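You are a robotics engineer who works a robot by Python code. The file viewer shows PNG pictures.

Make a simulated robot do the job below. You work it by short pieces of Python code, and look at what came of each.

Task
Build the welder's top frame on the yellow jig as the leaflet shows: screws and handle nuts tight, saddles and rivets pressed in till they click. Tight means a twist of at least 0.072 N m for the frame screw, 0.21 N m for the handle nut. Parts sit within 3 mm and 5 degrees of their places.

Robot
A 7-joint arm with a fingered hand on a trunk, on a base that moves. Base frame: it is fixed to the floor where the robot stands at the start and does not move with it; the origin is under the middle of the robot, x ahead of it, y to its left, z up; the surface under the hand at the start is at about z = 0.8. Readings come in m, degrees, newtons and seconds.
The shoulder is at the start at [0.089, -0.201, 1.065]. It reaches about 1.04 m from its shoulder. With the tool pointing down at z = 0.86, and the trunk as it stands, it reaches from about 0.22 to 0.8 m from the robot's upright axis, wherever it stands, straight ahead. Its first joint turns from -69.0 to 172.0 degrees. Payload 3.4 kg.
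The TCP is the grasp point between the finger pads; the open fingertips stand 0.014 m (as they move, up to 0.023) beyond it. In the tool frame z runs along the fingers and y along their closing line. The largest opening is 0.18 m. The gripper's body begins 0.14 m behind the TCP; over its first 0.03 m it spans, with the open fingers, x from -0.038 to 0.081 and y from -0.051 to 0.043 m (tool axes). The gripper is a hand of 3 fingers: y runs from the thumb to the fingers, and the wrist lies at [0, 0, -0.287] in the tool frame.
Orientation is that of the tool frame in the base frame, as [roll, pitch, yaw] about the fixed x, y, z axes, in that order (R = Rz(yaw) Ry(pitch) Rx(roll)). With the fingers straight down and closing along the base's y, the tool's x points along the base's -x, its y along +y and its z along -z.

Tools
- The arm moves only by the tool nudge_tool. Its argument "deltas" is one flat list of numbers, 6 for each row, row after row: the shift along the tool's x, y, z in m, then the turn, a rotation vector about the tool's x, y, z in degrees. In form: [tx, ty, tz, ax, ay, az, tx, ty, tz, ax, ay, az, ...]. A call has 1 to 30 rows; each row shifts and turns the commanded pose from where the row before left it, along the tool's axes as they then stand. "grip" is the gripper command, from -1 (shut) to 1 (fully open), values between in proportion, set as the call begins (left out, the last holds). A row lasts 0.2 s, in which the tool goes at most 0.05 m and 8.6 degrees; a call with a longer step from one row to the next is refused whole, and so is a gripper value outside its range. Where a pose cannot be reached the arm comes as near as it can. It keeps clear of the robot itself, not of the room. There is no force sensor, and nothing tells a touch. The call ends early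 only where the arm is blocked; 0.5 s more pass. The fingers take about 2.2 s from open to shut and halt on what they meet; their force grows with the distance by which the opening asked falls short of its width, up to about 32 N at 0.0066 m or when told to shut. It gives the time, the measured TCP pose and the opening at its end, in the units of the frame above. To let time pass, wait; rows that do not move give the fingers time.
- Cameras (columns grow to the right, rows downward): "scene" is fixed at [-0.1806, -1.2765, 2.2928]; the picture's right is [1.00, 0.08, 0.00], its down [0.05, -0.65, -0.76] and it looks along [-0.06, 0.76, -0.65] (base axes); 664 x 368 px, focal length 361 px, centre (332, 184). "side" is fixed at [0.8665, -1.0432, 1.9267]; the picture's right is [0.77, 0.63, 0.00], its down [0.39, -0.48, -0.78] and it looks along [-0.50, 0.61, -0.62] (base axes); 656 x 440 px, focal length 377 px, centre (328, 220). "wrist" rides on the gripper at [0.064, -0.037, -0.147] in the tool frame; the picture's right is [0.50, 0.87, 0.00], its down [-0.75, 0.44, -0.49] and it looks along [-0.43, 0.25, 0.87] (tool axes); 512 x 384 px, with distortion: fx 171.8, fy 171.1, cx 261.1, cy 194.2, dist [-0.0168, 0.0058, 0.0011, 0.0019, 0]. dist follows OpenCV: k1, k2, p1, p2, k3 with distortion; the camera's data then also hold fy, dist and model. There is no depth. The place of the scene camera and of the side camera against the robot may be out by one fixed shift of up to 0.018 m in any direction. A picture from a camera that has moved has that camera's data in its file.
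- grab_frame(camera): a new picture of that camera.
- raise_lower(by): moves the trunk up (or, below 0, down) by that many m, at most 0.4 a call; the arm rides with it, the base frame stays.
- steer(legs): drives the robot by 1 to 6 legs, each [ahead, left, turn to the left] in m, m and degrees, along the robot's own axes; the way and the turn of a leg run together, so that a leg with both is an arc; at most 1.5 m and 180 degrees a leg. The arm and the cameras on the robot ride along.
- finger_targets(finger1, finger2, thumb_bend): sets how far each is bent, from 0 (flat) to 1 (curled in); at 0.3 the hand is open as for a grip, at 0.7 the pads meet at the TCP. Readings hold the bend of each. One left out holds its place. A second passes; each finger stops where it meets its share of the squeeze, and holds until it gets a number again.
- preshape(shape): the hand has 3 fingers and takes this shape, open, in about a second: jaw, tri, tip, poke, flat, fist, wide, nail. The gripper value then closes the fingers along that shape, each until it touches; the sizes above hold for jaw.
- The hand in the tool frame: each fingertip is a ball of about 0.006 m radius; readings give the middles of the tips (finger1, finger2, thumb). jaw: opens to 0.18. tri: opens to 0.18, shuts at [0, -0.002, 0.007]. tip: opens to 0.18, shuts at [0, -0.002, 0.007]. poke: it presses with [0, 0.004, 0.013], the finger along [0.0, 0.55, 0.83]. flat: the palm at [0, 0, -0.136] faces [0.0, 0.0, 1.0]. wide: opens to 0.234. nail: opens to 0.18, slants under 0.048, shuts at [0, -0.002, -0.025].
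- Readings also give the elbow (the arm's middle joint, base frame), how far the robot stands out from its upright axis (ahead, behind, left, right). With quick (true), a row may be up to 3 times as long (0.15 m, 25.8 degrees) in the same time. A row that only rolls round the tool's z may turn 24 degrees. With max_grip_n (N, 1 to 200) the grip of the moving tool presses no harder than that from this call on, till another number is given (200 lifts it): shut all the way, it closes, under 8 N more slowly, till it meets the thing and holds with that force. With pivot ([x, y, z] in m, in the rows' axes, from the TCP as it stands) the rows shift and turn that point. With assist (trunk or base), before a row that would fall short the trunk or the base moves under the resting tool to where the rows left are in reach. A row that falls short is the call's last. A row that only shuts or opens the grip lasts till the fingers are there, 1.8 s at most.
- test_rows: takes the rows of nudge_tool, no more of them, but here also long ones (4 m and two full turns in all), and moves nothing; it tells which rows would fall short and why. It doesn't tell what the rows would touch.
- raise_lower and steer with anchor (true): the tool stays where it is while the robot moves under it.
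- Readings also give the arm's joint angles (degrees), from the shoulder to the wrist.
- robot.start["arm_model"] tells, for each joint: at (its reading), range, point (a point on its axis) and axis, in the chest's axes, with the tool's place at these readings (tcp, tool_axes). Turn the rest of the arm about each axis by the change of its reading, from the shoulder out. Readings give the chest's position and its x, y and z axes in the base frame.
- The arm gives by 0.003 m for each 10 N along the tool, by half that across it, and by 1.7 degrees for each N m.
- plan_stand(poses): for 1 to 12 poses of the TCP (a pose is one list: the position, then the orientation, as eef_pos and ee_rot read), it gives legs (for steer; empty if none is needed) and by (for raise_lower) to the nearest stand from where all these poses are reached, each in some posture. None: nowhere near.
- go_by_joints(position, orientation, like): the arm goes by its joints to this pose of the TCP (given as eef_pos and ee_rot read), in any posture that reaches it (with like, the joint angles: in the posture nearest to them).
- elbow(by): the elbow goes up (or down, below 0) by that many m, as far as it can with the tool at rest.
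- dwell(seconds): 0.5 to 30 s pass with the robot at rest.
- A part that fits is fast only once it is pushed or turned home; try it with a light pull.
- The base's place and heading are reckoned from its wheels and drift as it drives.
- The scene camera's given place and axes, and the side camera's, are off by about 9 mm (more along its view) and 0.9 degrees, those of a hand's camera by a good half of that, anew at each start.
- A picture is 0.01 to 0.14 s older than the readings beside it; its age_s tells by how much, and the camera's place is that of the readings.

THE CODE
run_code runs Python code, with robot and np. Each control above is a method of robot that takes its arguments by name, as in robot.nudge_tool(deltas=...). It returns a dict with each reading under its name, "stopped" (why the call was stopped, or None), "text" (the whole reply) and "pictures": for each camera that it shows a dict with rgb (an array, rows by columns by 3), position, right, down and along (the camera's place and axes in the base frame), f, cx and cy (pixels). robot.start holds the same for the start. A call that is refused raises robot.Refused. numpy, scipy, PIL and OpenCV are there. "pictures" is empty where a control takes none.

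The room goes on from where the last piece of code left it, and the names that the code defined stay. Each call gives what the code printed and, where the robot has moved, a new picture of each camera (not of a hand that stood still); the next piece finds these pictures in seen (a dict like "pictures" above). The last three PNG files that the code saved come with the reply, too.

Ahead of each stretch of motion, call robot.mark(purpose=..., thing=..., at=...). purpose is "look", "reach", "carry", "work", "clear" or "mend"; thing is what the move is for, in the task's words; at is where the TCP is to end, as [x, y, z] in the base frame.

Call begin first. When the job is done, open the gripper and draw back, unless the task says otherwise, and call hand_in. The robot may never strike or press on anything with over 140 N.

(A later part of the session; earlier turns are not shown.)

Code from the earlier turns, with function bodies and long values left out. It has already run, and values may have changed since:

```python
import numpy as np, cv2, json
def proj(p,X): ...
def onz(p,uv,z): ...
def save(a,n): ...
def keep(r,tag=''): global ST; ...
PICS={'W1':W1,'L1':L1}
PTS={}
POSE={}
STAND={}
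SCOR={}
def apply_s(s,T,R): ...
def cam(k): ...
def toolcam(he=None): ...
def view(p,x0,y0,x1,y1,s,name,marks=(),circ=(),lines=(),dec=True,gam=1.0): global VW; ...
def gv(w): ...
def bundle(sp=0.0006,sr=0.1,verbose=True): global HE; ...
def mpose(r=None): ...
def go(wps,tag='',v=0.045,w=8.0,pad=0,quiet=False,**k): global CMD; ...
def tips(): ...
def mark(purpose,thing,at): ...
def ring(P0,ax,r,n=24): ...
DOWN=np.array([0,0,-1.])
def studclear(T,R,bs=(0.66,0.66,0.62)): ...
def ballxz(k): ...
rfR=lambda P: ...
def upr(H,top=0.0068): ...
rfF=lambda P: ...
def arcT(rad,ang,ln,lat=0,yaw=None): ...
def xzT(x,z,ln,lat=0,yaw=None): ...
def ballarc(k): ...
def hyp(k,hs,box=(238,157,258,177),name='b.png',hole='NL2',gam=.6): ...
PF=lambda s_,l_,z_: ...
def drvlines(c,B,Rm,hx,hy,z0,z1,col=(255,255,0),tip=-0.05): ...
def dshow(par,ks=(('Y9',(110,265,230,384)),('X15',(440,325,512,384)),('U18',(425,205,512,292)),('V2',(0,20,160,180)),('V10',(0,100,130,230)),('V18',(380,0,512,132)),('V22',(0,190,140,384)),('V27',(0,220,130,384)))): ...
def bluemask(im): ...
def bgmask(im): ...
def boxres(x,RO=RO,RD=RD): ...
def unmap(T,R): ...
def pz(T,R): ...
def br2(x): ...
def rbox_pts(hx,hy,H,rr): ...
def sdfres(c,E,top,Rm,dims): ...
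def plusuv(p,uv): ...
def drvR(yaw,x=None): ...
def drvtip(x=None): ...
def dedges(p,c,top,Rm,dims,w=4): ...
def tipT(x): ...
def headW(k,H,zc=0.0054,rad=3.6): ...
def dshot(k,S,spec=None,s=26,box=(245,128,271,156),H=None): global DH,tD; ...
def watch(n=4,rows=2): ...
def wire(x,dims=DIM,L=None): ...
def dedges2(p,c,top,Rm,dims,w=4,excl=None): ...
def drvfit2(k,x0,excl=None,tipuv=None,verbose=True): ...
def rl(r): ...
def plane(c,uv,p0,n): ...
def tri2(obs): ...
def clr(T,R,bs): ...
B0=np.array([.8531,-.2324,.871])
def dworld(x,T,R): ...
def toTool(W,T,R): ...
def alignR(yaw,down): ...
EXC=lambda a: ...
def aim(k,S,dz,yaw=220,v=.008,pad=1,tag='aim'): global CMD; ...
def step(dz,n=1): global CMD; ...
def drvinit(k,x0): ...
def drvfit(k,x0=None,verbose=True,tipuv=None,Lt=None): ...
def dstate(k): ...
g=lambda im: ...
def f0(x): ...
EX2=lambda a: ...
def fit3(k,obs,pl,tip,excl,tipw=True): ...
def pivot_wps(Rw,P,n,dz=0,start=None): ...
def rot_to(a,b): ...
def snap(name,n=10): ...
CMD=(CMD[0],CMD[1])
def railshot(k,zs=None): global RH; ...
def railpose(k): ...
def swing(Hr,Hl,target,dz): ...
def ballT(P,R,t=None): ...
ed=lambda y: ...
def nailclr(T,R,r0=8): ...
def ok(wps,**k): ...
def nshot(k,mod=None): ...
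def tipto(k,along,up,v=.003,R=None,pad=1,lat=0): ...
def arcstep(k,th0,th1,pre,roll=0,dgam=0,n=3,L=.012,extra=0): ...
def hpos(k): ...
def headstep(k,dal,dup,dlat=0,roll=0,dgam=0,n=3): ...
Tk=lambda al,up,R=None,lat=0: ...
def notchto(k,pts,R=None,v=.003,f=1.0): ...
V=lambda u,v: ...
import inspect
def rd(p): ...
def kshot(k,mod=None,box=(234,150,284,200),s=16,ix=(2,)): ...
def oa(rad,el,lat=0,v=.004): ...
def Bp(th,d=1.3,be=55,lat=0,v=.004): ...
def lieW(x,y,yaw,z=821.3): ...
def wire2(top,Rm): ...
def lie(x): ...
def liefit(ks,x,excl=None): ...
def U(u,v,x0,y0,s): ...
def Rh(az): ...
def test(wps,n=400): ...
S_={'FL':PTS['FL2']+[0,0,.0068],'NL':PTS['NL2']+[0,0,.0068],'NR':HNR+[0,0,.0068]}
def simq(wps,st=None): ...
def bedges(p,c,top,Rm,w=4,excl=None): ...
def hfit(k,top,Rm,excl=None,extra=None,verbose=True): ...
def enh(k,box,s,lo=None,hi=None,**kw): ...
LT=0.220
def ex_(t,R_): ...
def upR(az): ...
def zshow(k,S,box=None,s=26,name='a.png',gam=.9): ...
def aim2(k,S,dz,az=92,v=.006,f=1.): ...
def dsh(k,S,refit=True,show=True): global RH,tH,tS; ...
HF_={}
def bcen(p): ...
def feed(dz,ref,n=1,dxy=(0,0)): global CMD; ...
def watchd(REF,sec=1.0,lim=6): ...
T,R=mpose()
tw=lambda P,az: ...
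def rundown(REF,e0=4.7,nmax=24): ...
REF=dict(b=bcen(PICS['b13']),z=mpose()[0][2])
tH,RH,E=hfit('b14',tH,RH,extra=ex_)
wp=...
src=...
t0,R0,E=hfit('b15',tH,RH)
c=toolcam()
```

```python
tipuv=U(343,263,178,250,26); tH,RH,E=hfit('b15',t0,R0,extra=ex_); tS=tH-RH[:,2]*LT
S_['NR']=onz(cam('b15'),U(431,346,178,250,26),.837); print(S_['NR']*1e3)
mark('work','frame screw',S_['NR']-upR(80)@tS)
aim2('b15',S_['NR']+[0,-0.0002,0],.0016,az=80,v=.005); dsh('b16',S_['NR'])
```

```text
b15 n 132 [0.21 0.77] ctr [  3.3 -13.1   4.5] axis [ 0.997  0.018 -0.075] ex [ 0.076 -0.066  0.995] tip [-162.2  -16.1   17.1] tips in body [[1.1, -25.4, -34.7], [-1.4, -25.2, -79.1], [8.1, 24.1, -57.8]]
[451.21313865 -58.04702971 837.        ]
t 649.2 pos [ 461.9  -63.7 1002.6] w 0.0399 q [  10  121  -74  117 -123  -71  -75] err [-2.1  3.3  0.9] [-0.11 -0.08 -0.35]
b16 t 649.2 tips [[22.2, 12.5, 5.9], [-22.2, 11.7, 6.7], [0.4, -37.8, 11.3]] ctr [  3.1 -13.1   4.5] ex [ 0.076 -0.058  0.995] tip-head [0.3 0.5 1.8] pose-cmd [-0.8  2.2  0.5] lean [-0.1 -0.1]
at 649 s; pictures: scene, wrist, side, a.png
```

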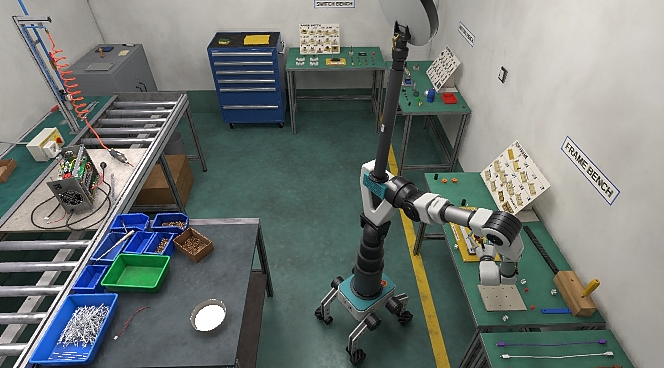

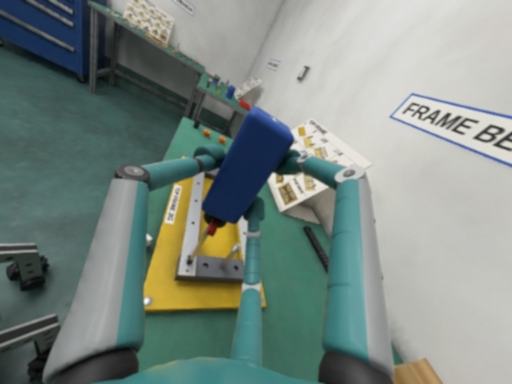

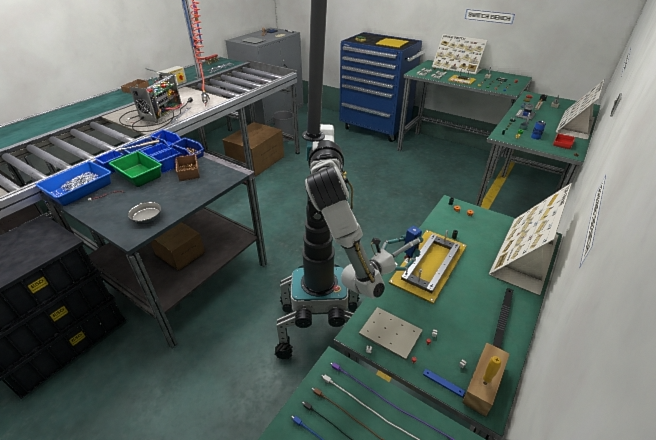

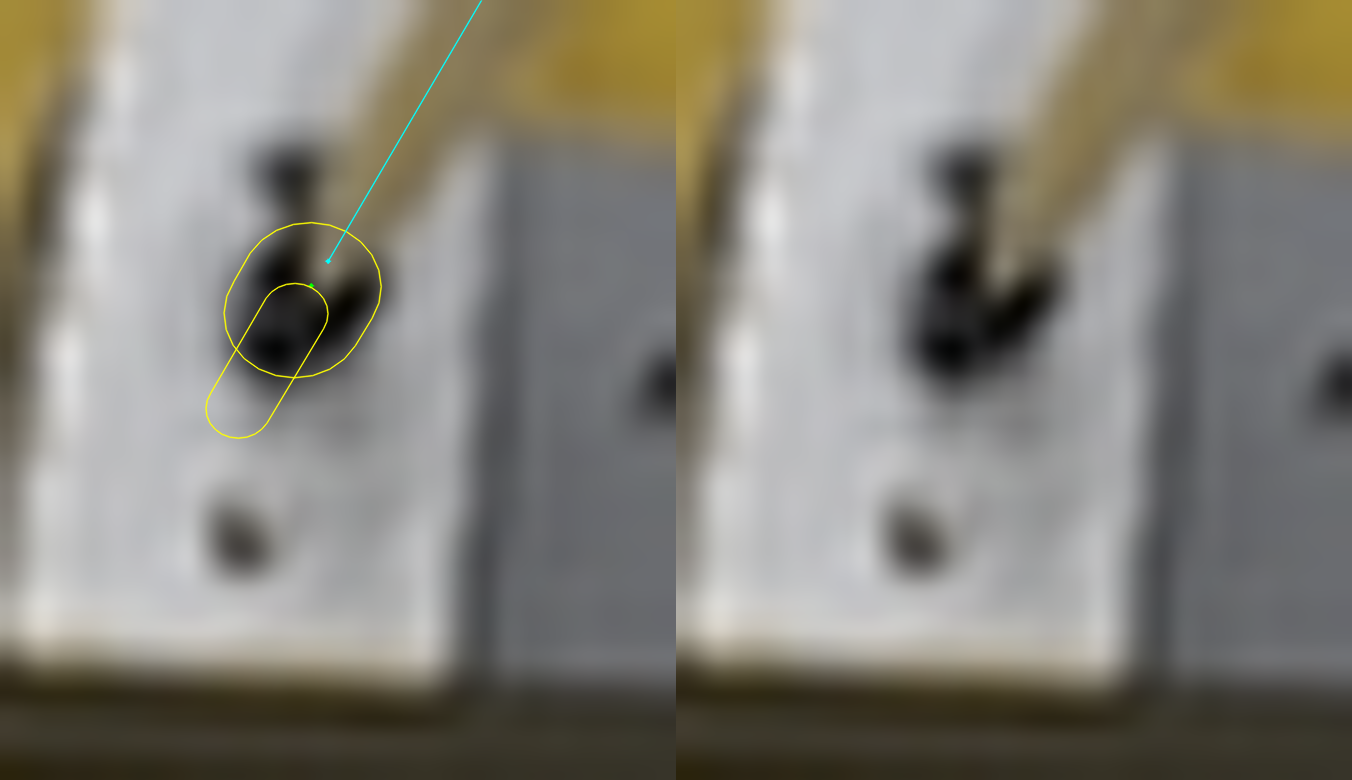

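```python
REF=dict(b=bcen(PICS['b16']),z=mpose()[0][2])
o=feed(-.003,REF,n=2,dxy=(0,-.0008)); o=feed(-.0025,REF)
rundown(REF,e0=4.5)
dsh('b17',S_['NR'])
```

```text
t 649.9 hand -3.1 err 0.8 slide 0.1 tip -3.0 side -0.0 ang -0.1 area -0.000 [[22.2, 12.5, 5.9], [-22.2, 11.7, 6.7], [0.4, -37.8, 11.3]] [-1.7  3. ] [-0.  -0.1 -0.4]
t 650.3 hand -3.0 err 3.4 slide 0.6 tip -2.4 side -0.1 ang -0.2 area 0.005 [[22.2, 12.5, 5.9], [-20.8, 11.1, 6.4], [0.4, -37.8, 11.3]] [0.3 3.4] [-0.  -0.1 -0.3]
t 650.8 hand -4.1 err 3.7 slide 1.4 tip -2.7 side -0.6 ang 0.4 area 0.011 [[22.8, 11.9, 7.0], [-21.9, 11.6, 6.0], [0.4, -37.8, 11.3]] [-0.5  3.6] [ 0.2  0.  -0.3]
t 651.1 hand -4.3 err 4.6 slide 1.6 tip -2.7 side -0.8 ang 0.6 area 0.014 [[22.8, 11.9, 7.0], [-20.3, 11.5, 6.3], [0.4, -37.8, 11.3]] [-0.6  3.6] [ 0.3  0.1 -0.2]
t 651.4 hand -4.6 err 4.6 slide 1.9 tip -2.7 side -0.9 ang 0.7 area 0.018 [[22.8, 11.9, 7.0], [-20.3, 11.5, 6.3], [0.4, -37.8, 11.3]] [-0.5  3.8] [ 0.2  0.1 -0.3]
t 652.0 hand -5.2 err 4.2 slide 1.9 tip -3.3 side -0.9 ang 0.7 area 0.018 [[22.8, 11.9, 7.0], [-20.3, 11.5, 6.3], [0.4, -37.8, 11.3]] [-0.4  3.3] [ 0.5  0.1 -0.5]
t 652.7 hand -6.5 err 3.5 slide 1.8 tip -4.7 side -0.9 ang 0.6 area 0.017 [[22.8, 11.9, 7.0], [-20.3, 11.5, 6.3], [0.4, -37.8, 11.3]] [-1.2  2.2] [ 0.2  0.1 -0.4]
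t 653.3 hand -7.0 err 4.4 slide 1.9 tip -5.1 side -0.9 ang 0.5 area 0.017 [[22.8, 11.9, 7.0], [-20.3, 11.5, 6.3], [0.4, -37.8, 11.3]] [-1.1  2.1] [ 0.3  0.1 -0.3]
t 653.9 hand -7.0 err 4.8 slide 2.0 tip -5.0 side -0.9 ang 0.7 area 0.018 [[22.8, 11.9, 7.0], [-20.3, 11.5, 6.3], [0.4, -37.8, 11.3]] [-1.8  2.9] [ 0.4  0.1 -0.3]
t 654.5 hand -7.4 err 4.5 slide 1.9 tip -5.5 side -0.9 ang 0.6 area 0.018 [[22.8, 11.9, 7.0], [-20.3, 11.5, 6.3], [0.4, -37.8, 11.3]] [-1.4  3. ] [ 0.4  0.1 -0.2]
t 655.0 hand -7.1 err 5.2 slide 2.0 tip -5.1 side -0.9 ang 0.6 area 0.018 [[22.8, 11.9, 7.0], [-20.3, 11.5, 6.3], [0.4, -37.8, 11.3]] [-0.7  4.4] [ 0.3  0.1 -0.2]
t 655.5 hand -7.4 err 4.9 slide 1.9 tip -5.5 side -0.9 ang 0.5 area 0.017 [[22.8, 11.9, 7.0], [-20.3, 11.5, 6.3], [0.4, -37.8, 11.3]] [-0.5  4.4] [ 0.3  0.1 -0.2]
t 656.0 hand -7.6 err 4.7 slide 1.8 tip -5.8 side -0.9 ang 0.5 area 0.016 [[22.8, 11.9, 7.0], [-20.3, 11.5, 6.3], [0.4, -37.8, 11.3]] [-0.5  4.4] [ 0.3  0.1 -0.2]
t 656.5 hand -7.9 err 4.5 slide 1.9 tip -6.0 side -0.9 ang 0.5 area 0.017 [[22.8, 11.9, 7.0], [-20.3, 11.5, 6.3], [0.4, -37.8, 11.3]] [-0.2  2.8] [ 0.3  0.1 -0.2]
t 657.0 hand -8.2 err 4.6 slide 1.8 tip -6.4 side -0.9 ang 0.4 area 0.016 [[22.8, 11.9, 7.0], [-20.3, 11.5, 6.3], [0.4, -37.8, 11.3]] [-0.   2.8] [ 0.3  0.1 -0.4]
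t 657.6 hand -8.4 err 4.7 slide 1.9 tip -6.5 side -0.9 ang 0.4 area 0.016 [[22.8, 11.9, 7.0], [-20.3, 11.5, 6.3], [0.4, -37.8, 11.3]] [-0.   2.8] [ 0.3  0.1 -0.4]
t 658.2 hand -9.8 err 3.4 slide 1.9 tip -7.9 side -0.9 ang 0.4 area 0.017 [[22.8, 11.9, 7.0], [-20.3, 11.5, 6.3], [0.4, -37.8, 11.3]] [-0.3  3. ] [ 0.2  0.1 -0.2]
t 658.9 hand -9.3 err 5.3 slide 2.2 tip -7.1 side -0.9 ang 0.6 area 0.020 [[22.8, 11.9, 7.0], [-20.3, 11.5, 6.3], [0.4, -37.8, 11.3]] [-1.7  3. ] [ 0.4  0.1 -0.2]
t 659.3 hand -9.5 err 5.1 slide 2.3 tip -7.2 side -0.3 ang 0.7 area 0.020 [[24.5, 12.0, 7.1], [-20.3, 11.7, 5.2], [0.4, -37.8, 11.3]] [-1.9  3.1] [ 0.4  0.1 -0.1]
t 660.4 hand -9.4 err 5.2 slide 3.4 tip -6.0 side 2.7 ang -0.2 area 0.024 [[21.7, 14.0, 7.6], [-21.6, 13.4, 7.1], [0.5, -37.1, 11.0]] [-1.8  2.9] [ 0.3 -0.  -0.1]
t 660.9 hand -11.5 err 3.1 slide 4.2 tip -7.3 side 0.1 ang 1.0 area 0.046 [[23.0, 11.4, 6.9], [-19.9, 11.8, 7.2], [0.3, -38.4, 10.8]] [-2.4  2.6] [ 0.2  0.1 -0.3]
t 661.6 hand -11.9 err 4.3 slide 4.9 tip -7.0 side -0.6 ang 1.7 area 0.055 [[24.2, 10.3, 7.0], [-19.8, 11.0, 7.2], [0.7, -39.8, 10.7]] [-2.4  2.8] [ 0.2  0.  -0.1]
kick/stop
t 662.5 hand -6.8 err -0.9 slide 2.1 tip -4.7 side -1.1 ang 0.6 area 0.028 [[21.1, 11.5, 7.3], [-23.4, 11.0, 8.5], [-0.2, -39.6, 10.8]] [-0.4  2.1] [-0.4 -0.2 -0. ]
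b17 t 662.5 tips [[21.1, 11.5, 7.3], [-23.4, 11.0, 8.5], [-0.2, -39.6, 10.8]] ctr [  4.4 -14.3   4.4] ex [ 0.072 -0.154  0.985] tip-head [ 1.7 -1.7 -3.9] pose-cmd [ 0.2  1.3 -0.2] lean [-0.2  0.4]
at 663 s; pictures: scene, wrist, side, a.png
```

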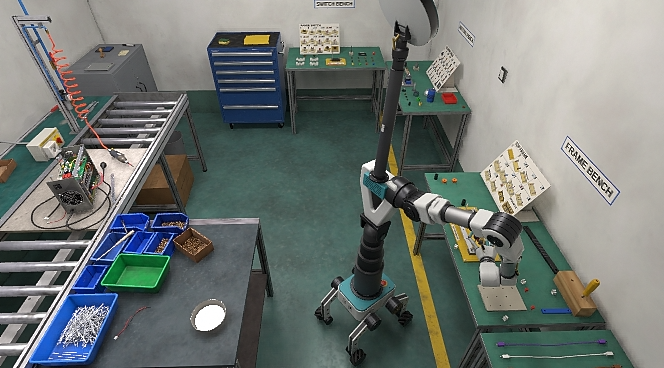

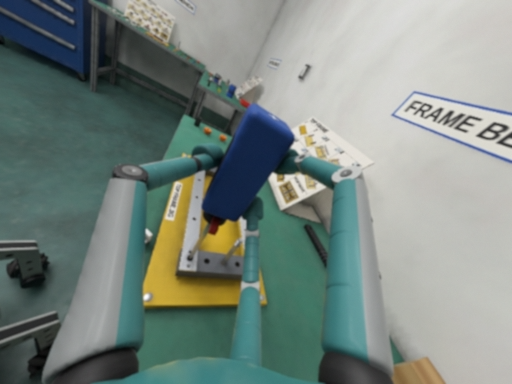

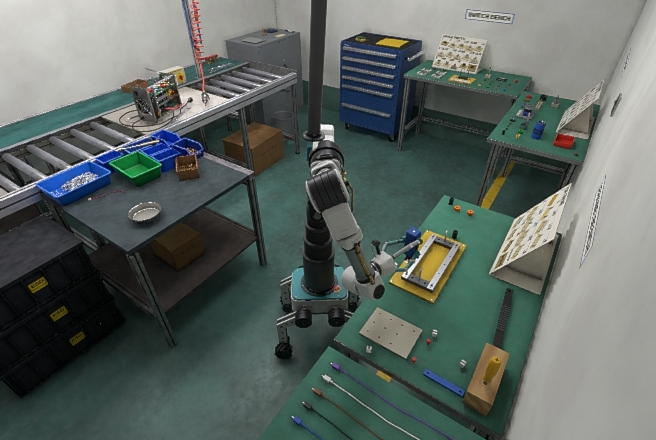

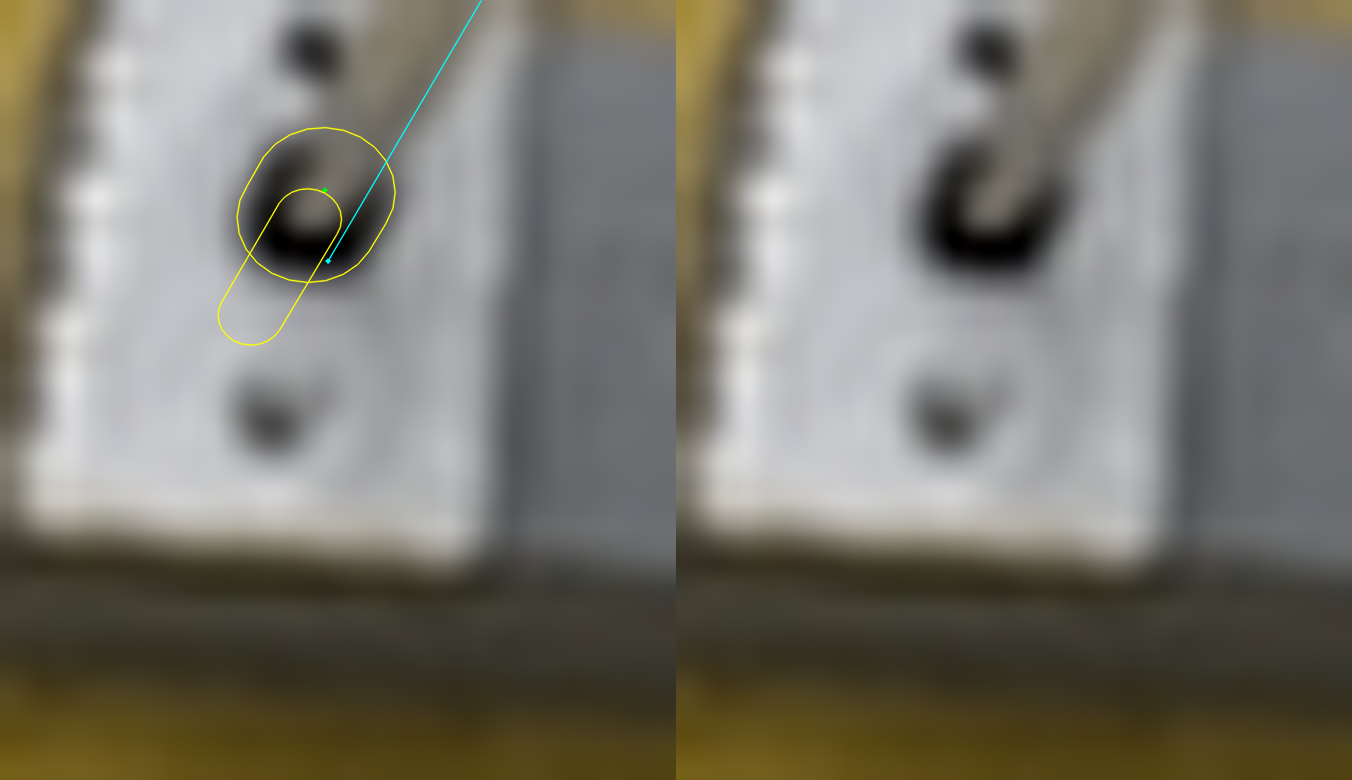

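```python
tipuv=U(305,215,178,250,26); tH,RH,E=hfit('b17',*HF_['b17'],extra=ex_); tS=tH-RH[:,2]*LT
off=POSE['b17'][0]-CMD[0]
azH=14
wp=[(CMD[0]+[0,0,.03],CMD[1],.012),(*tw([.47,-.09,.915],76),.025),(*tw([.66,-.17,.925],48),.035,6),(*tw([.83,-.228,.91],azH+4),.035,6),(*tw(B0+[0,0,.018],azH),.015)]
Rq=upR(azH)@RH; print('body yaw',np.degrees(np.arctan2(Rq[1,0],Rq[0,0])))
simq(wp+[tw(B0+[0,0,-.07],azH)]); assert ok(wp+[tw(B0+[0,0,-.07],azH)])
print(clr(*tw(B0+[0,0,-.07],azH),(.5,.5,.5)))
```

```text
b17 n 139 [0.17 0.69] ctr [  4.4 -14.4   4.5] axis [ 0.996  0.024 -0.084] ex [ 0.086 -0.155  0.984] tip [-161.   -18.3   18.4] tips in body [[0.2, -25.8, -36.9], [-2.4, -26.0, -81.4], [9.7, 23.9, -59.7]]
body yaw 22.956788093614076
[ 464  -68 1027] [  10  124  -72  117 -123  -72  -72] e 0.0000 elbow [ 0.33 -0.41  1.39] min z 1.39 wrist [ 0.41 -0.35  1.05]
[ 483  -99 1078] [  12  133  -75  118 -120  -76  -67] e 0.0000 elbow [ 0.3  -0.39  1.44] min z 1.41 wrist [ 0.41 -0.38  1.1 ]
[ 667 -185 1088] [ 14 130 -75 105 -99 -65 -62] e 0.0000 elbow [ 0.3  -0.4   1.42] min z 1.42 wrist [ 0.48 -0.4   1.11]
[ 830 -245 1073] [ 12 120 -65  98 -62 -47 -85] e 0.0000 elbow [ 0.34 -0.41  1.37] min z 1.37 wrist [ 0.56 -0.33  1.1 ]
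[ 852 -249 1052] [ 10 115 -62  96 -55 -46 -92] e 0.0000 elbow [ 0.35 -0.42  1.34] min z 1.34 wrist [ 0.57 -0.32  1.08]
[ 852 -249  964] [  8 104 -62  89 -58 -50 -95] e 0.0000 elbow [ 0.38 -0.42  1.27] min z 1.27 wrist [ 0.57 -0.32  0.99]
(array([29.2, 12.8, 96.6]), array([ 64.2,  71.2,  78.6, 209.8]))
at 663 s; pictures: scene, wrist, side
```

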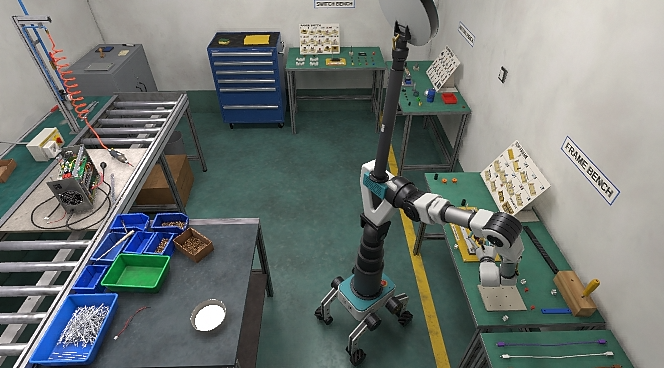

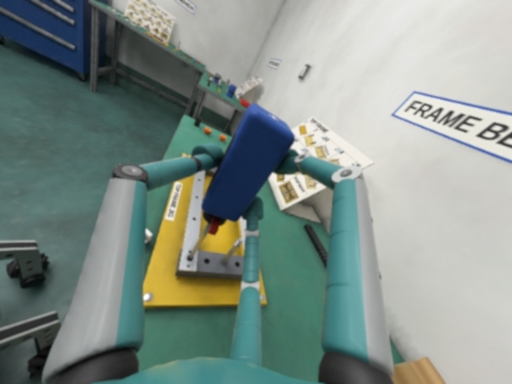

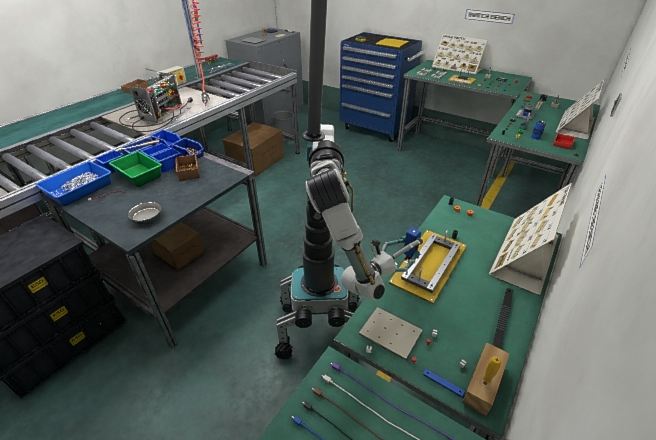

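```python
azH=0
wp=[(CMD[0]+[0,0,.03],CMD[1],.012),(*tw([.47,-.09,.915],74),.025),(*tw([.66,-.17,.925],42),.035,6),(*tw([.83,-.228,.91],azH+4),.035,6),(*tw(B0+[0,0,.018],azH),.015)]
assert ok(wp+[tw(B0+[0,0,-.07],azH)]); print(clr(*tw(B0+[0,0,-.07],azH),(.5,.5,.5)))
mark('carry','cordless driver',tw(B0+[0,0,-.07],azH)[0])
go(wp,'b18',pad=1)
k='b18'; snap(k,32); bundle(verbose=False); t0,R0,E=hfit(k,tH,RH); c=cam(k); tc=toolcam()
a=view(PICS[k],170,235,215,290,16,None,gam=.9,marks=[(proj(tc,tS),(0,255,255)),(proj(tc,t0-R0[:,2]*LT),(255,0,255))],lines=[(proj(c,ring(B0,DOWN,.0048)),(0,255,0))])
save(np.hstack([a,view(PICS[k],170,235,215,290,16,None,gam=.9)]),'a.png'); print(tips())
```

```text
(array([28. , 19.3, 96.2]), array([ 73.6,  81.2,  69.7, 204.6]))
t 667.8 pos [ 847.2 -246.9 1053.8] w 0.039 q [   7  116  -57  107  -28  -58 -114] err [-0.9  1.3  2.2] [-0.01 -0.17  0.02]
b18 n 145 [0.15 0.43] ctr [  3.5 -15.    5.1] axis [ 0.993  0.024 -0.115] ex [ 0.116 -0.085  0.99 ] tip [-161.3  -19.    24.2] tips in body [[0.1, -24.4, -36.4], [-1.7, -25.6, -80.4], [7.3, 23.9, -58.9]]
[[20.7, 9.7, 5.3], [-23.3, 10.0, 8.7], [-0.2, -39.6, 10.8]]
at 668 s; pictures: scene, wrist, side, a.png
```

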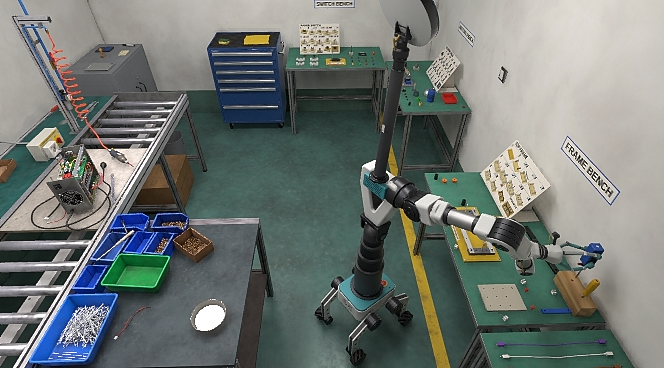

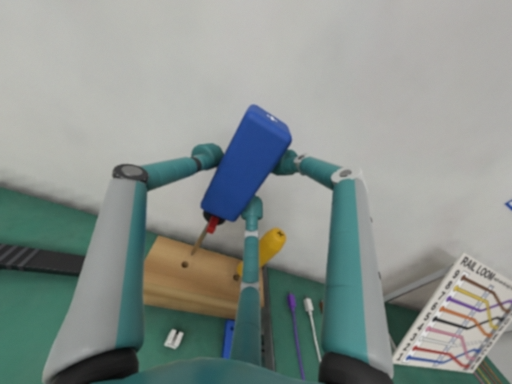

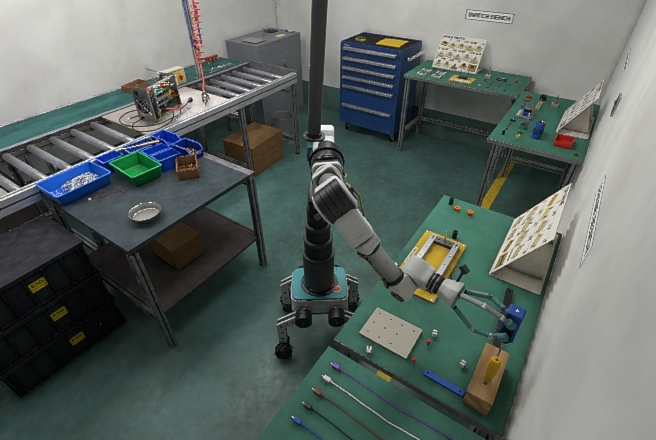

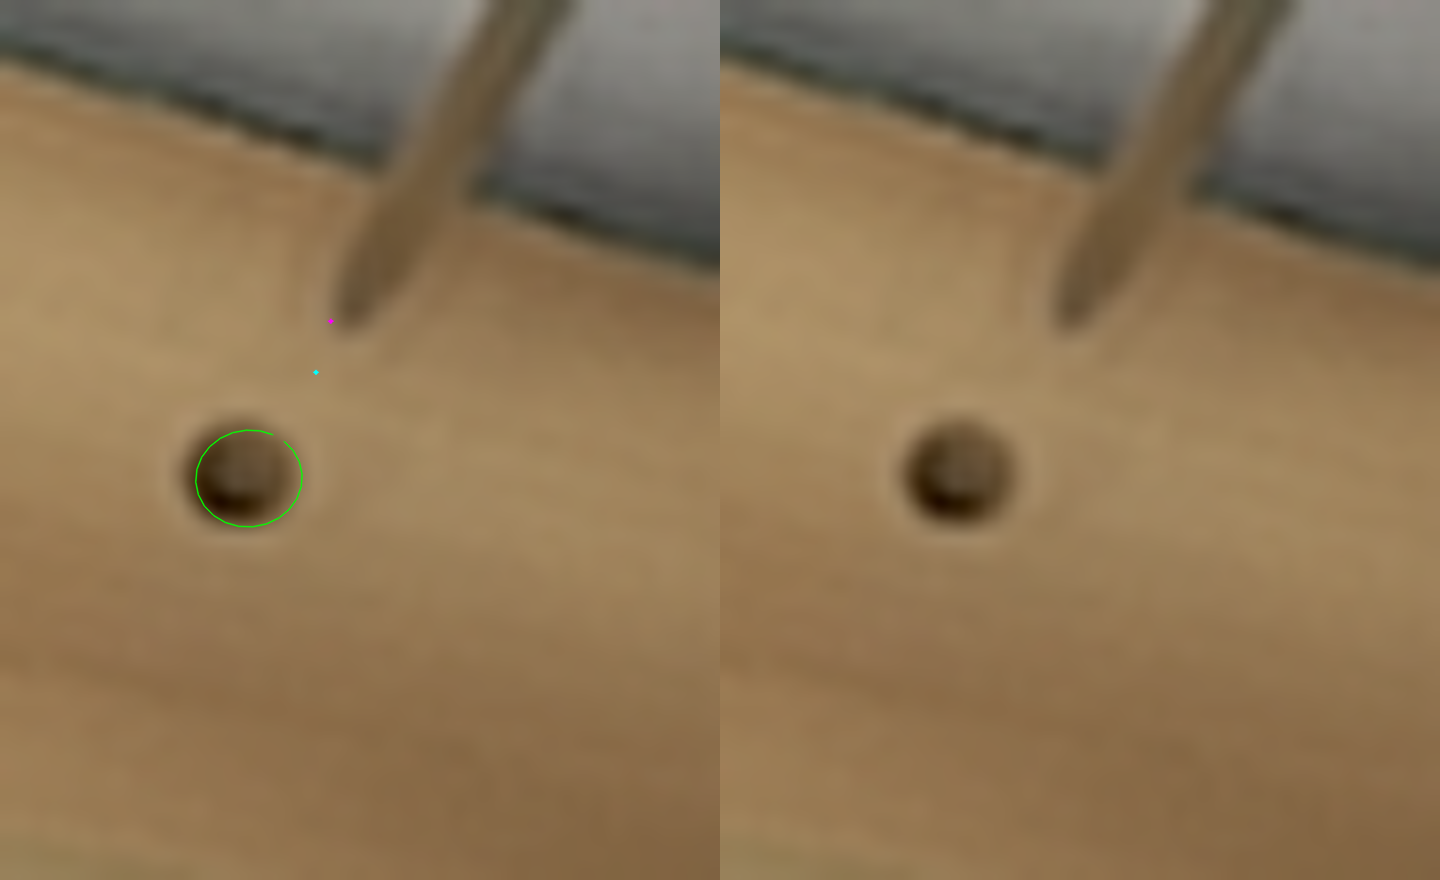

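```python
tipuv=U(352,319,170,235,16); tH,RH,E=hfit(k,t0,R0,extra=ex_); tS=tH-RH[:,2]*LT
Bh=onz(cam(k),U(238,473,170,235,16),.871); print(Bh*1e3)
T,R=POSE[k]; off=T-CMD[0]
go([(*tw(Bh+[0,0,.007],0),.007),(*tw(Bh+[0,0,-.006],0),.005)],'b19',pad=1)
k='b19'; snap(k,16); bundle(verbose=False); t0,R0,E=hfit(k,tH,RH); c=cam(k)
a=view(PICS[k],170,225,215,280,16,None,gam=.9,marks=[(proj(tc,tS),(0,255,255))],lines=[(proj(c,ring(Bh,DOWN,.0048)),(0,255,0))])
save(np.hstack([a,view(PICS[k],170,225,215,280,16,None,gam=.9)]),'a.png'); print(tips())
```

```text
b18 n 145 [0.15 0.48] ctr [  3.5 -15.    4.9] axis [ 0.993  0.02  -0.119] ex [ 0.12  -0.081  0.989] tip [-161.3  -18.3   24.7] tips in body [[0.4, -24.5, -36.5], [-1.5, -25.5, -80.6], [7.4, 24.0, -58.9]]
[ 853.13604306 -231.30781766  871.        ]
Traceback (most recent call last):
  File "code423", line 3, in <module>
    T,R=POSE[k]; off=T-CMD[0]
        ~~~~^^^
KeyError: 'b18'
at 668 s; pictures: none, as the robot has not moved
```

```python
def PZ(k):
    if k in POSE: return POSE[k]
    T,R=rd(PICS[k]); s=STAND.get(k,'A'); return apply_s(SCOR[s],T,R) if s in SCOR else (T,R)
T,R=PZ('b18'); off=T-CMD[0]; print(off*1e3)
go([(*tw(Bh+[0,0,.007],0),.007),(*tw(Bh+[0,0,-.006],0),.005)],'b19',pad=1)
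k='b19'; snap(k,16); t0,R0,E=hfit(k,tH,RH); c=cam(k)
a=view(PICS[k],170,225,215,280,16,None,gam=.9,marks=[(proj(tc,tS),(0,255,255))],lines=[(proj(c,ring(Bh,DOWN,.0048)),(0,255,0))])
save(np.hstack([a,view(PICS[k],170,225,215,280,16,None,gam=.9)]),'a.png'); print(tips())
```

```text
[-1.00972125  1.09723238  2.63072427]
t 669.3 pos [ 848.4 -244.5 1027.8] w 0.039 q [   6  113  -57  106  -28  -57 -115] err [-0.4  2.9  2.1] [-0.04 -0.2   0.12]
b19 n 143 [0.14 0.42] ctr [  3.5 -15.    5. ] axis [ 0.993  0.024 -0.116] ex [ 0.117 -0.084  0.99 ] tip [-161.3  -19.    24.3] tips in body [[0.2, -24.4, -36.4], [-1.6, -25.6, -80.4], [7.3, 23.9, -58.9]]
[[20.7, 9.7, 5.3], [-23.3, 10.0, 8.7], [-0.2, -39.6, 10.8]]
at 669 s; pictures: scene, wrist, side, a.png
```

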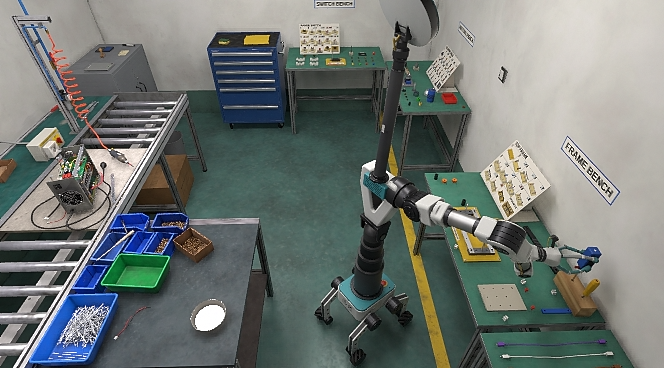

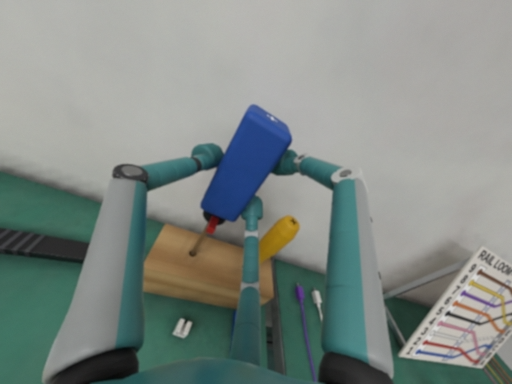

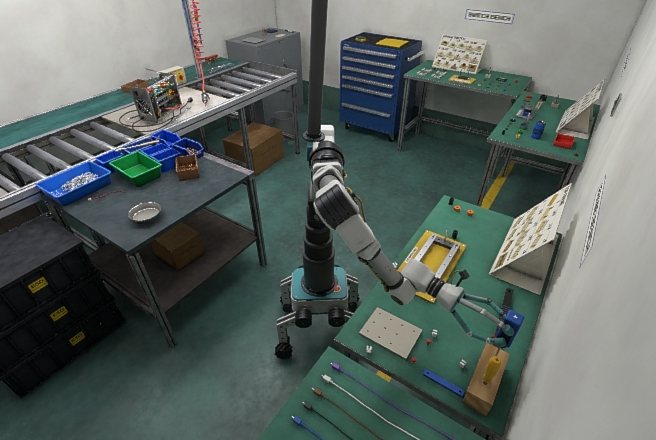

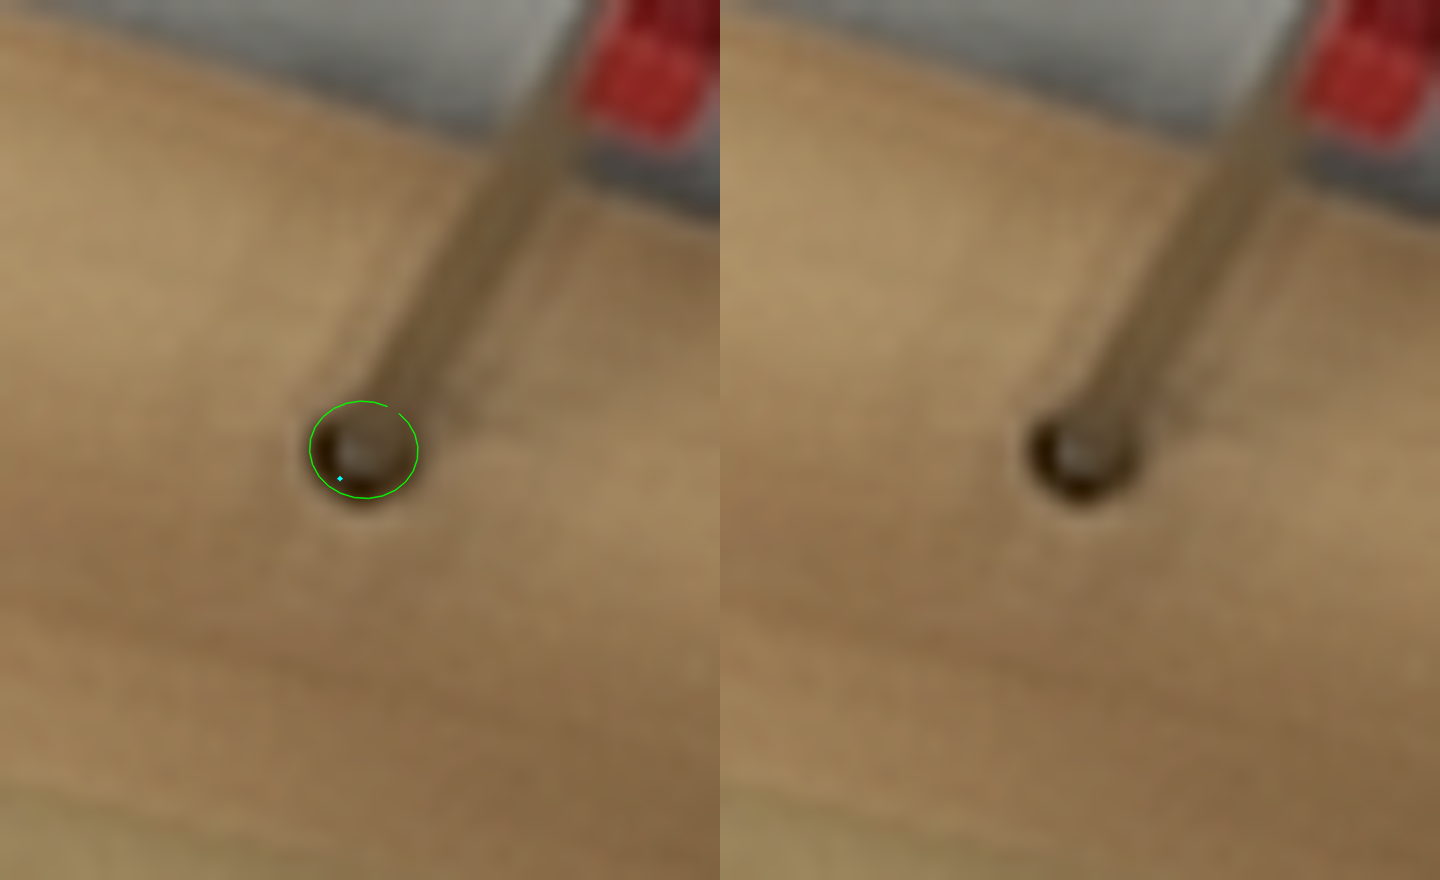

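```python
T,R=PZ('b19'); off=T-CMD[0]; print(np.round((T+R@tH)*1e3,1))
go([(*tw(Bh+[0,-.0003,-.050],0),.016),(*tw(Bh+[0,-.0003,-.0635],0),.006)],'b20',pad=1)
k='b20'; snap(k,12); t0,R0,E=hfit(k,tH,RH); T,R=PZ(k); print('top',np.round((T+R@t0)*1e3,1),tips(),np.round(np.degrees((R@R0[:,2])[:2]),1))
```

```text
[ 852.9 -230.7 1084.5]
t 671.0 pos [ 848.2 -247.2  970.9] w 0.039 q [   4  105  -56  102  -32  -60 -115] err [-0.7  1.2  2.1] [-0.02 -0.3   0.02]
b20 n 147 [0.16 0.38] ctr [  3.5 -15.1   5. ] axis [ 0.993  0.025 -0.119] ex [ 0.121 -0.082  0.989] tip [-161.3  -19.3   24.8] tips in body [[0.3, -24.4, -36.3], [-1.6, -25.7, -80.4], [7.3, 23.9, -59.0]]
top [ 853.3 -232.6 1027.2] [[20.7, 9.7, 5.3], [-23.3, 10.0, 8.7], [-0.2, -39.6, 10.8]] [-0.2 -0.3]
at 671 s; pictures: scene, wrist, side
```

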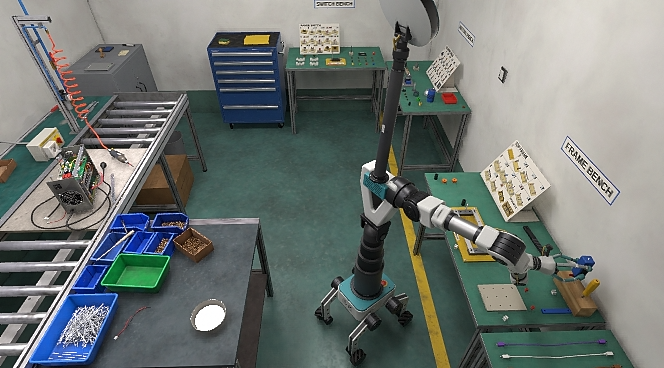

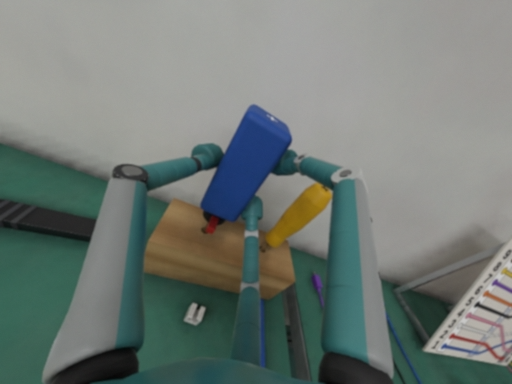

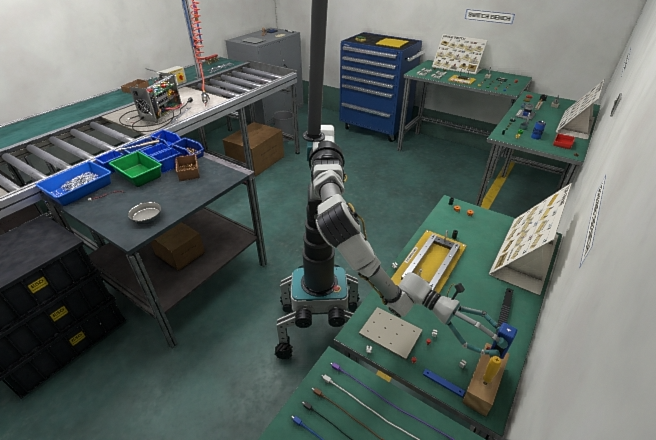

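```python
mark('clear','cordless driver',CMD[0]+[-.09,0,.02])
r=keep(robot.nudge_tool(deltas=[0]*6,grip=gv(0.088)),'open'); print(r['time'],r['gripper_width'],tips())
k='b21'; snap(k,12); t0,R0,E=hfit(k,tH,RH); T,R=PZ(k); Rq=R@R0; print('top',np.round((T+R@t0)*1e3,1),np.round(np.degrees(Rq[:2,2]),1),'yaw',np.degrees(np.arctan2(Rq[1,0],Rq[0,0])))
print([n for n in PTS]); print(len(PICS))
```

```text
672.6 0.0873 [[43.0, 24.9, 6.6], [-43.0, 24.8, 7.2], [0.0, -50.3, 7.5]]
b21 n 184 [0.12 0.32] ctr [  2.3 -12.5   5.5] axis [ 0.992  0.052 -0.115] ex [ 0.119 -0.084  0.989] tip [-162.3  -21.    24.5] tips in body [[2.8, -35.6, -11.9], [-6.8, -39.1, -97.3], [4.9, 37.4, -58.5]]
top [ 853.1 -236.4 1026.4] [-0.1 -1.8] yaw 4.871540565461997
['A0', 'A1', 'A3', 'B0', 'R0', 'R1', 'Astud', 'N0', 'N1', 'S0', 'PLf', 'PLn', 'JLf', 'JLn', 'lf712_380', 'lf868_610', 'lf628_558', 'lf368_580', 'lf330_520', 'lf535_292', 'lf860_505', 'lf240_605', 'lf232_200', 'lf885_355', 'lf1022_392', 'lf1052_290', 'lf838_288', 'lf897_130', 'lf508_612', 'lf535_520', 'lf1040_610', 'lf85_110', 'lf1015_505', 'B1', 'B2', 'B3', 'R2', 'JcLn', 'JcLf', 'JcRn', 'JcRf', 'PRn', 'PRf', 'Q0', 'Q1', 'Q2', 'Q4', 'S1', 'Tc', 'LfBL', 'C0', 'C1', 'Cstud', 'Q3', 'Q5', 'C3', 'C2', 'U0', 'U1', 'U2', 'U3', 'U4', 'U5', 'U6', 'U7', 'U8', 'D3', 'D0', 'Dstud', 'Dfo', 'Dfi', 'Dno', 'Dni', 'H0', 'Cno', 'Cni', 'Cfo', 'Cfi', 'D2', 'D1', 'Fr', 'Fm', 'Fl', 'NR', 'Nr', 'Nm', 'Nl', 'NL', 'h0', 'h1', 'h2', 'h3', 'h4', 'h5', 'h6', 'h7', 'h8', 's0', 's1', 's2', 's3', 'h9', 'FR', 'FL', 'Nm2', 'Nr2', 'NL2', 'Nl2', 'NR2', 'FL2', 'Fm2', 'Fl2', 'NR3', 'NR4']
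273
at 673 s; pictures: scene, wrist, side
```

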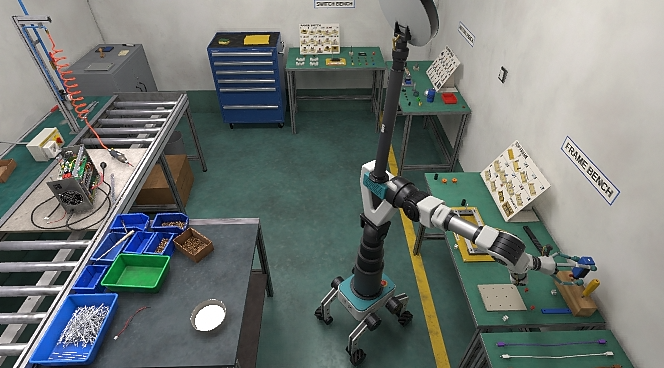

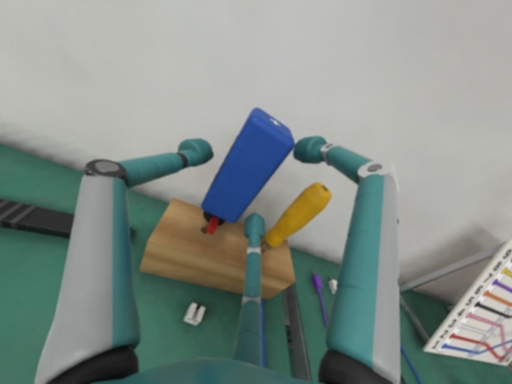

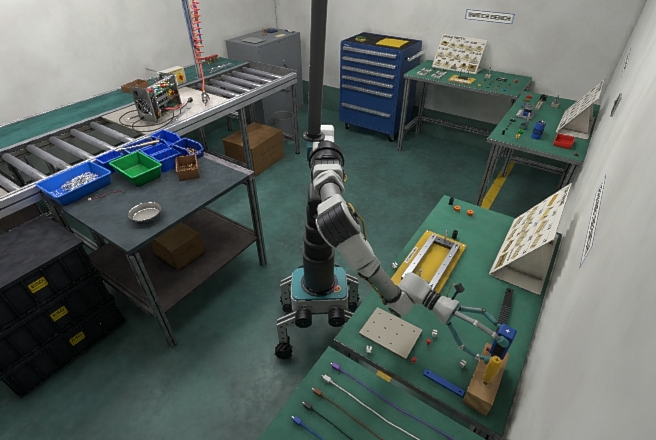

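```python
SAD={'a':np.array([.370,-.020,.812]),'b':np.array([.655,-.215,.812]),'c':np.array([.780,-.265,.812]),'d':np.array([.515,-.415,.812])}
def views(P,n=8,minsep=8,ks=None):
    L=[]
    for k in (ks or PICS):
        try: c=cam(k)
        except Exception: continue
        d=P-c['position']
        if d@c['along']<.03: continue
        uv=proj(c,P)
        if not(18<uv[0]<494 and 18<uv[1]<366): continue
        im=PICS[k]['rgb'][int(uv[1])-9:int(uv[1])+10,int(uv[0])-9:int(uv[0])+10].astype(int)
        L.append((np.linalg.norm(d),k,uv,d/np.linalg.norm(d),(im.min(2)>150).mean()))
    L.sort(key=lambda t:t[0]); out=[]
    for t in L:
        if t[4]<.08 or t[4]>.9: continue
        if all(np.degrees(np.arccos(np.clip(t[3]@o[3],-1,1)))>minsep for o in out): out.append(t)
        if len(out)==n: break
    return out
def gallery(P,vs,half=.026,px=380,ov=None,gam=1.1):
    ims=[]; BOX={}
    for d,k,uv,dr,_ in vs:
        c=cam(k); h=int(np.ceil(max(np.abs(proj(c,P+np.eye(3)*half)-uv).max(),8))); x0=int(np.clip(uv[0]-h,0,512-2*h)); y0=int(np.clip(uv[1]-h,0,384-2*h)); s=px/(2*h)
        a=view(PICS[k],x0,y0,x0+2*h,y0+2*h,s,None,gam=gam,lines=ov(c) if ov else ()); a=cv2.resize(a,(px,px)); BOX[k]=(x0,y0,s)
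        cv2.putText(a,'%s d%d az%d el%d'%(k,d*1e3,np.degrees(np.arctan2(-dr[1],-dr[0])),np.degrees(np.arcsin(-dr[2]))),(4,18),0,.55,(255,255,0),2); ims.append(a)
    return ims,BOX
rows=[]; VS={}
for n,P in SAD.items():
    VS[n]=views(P,5); ims,_=gallery(P,VS[n]); ims+=[np.zeros_like(ims[0])]*(5-len(ims)); rows.append(np.hstack(ims))
save(np.vstack(rows),'a.png')
```

```text
at 673 s; pictures: a.png
```

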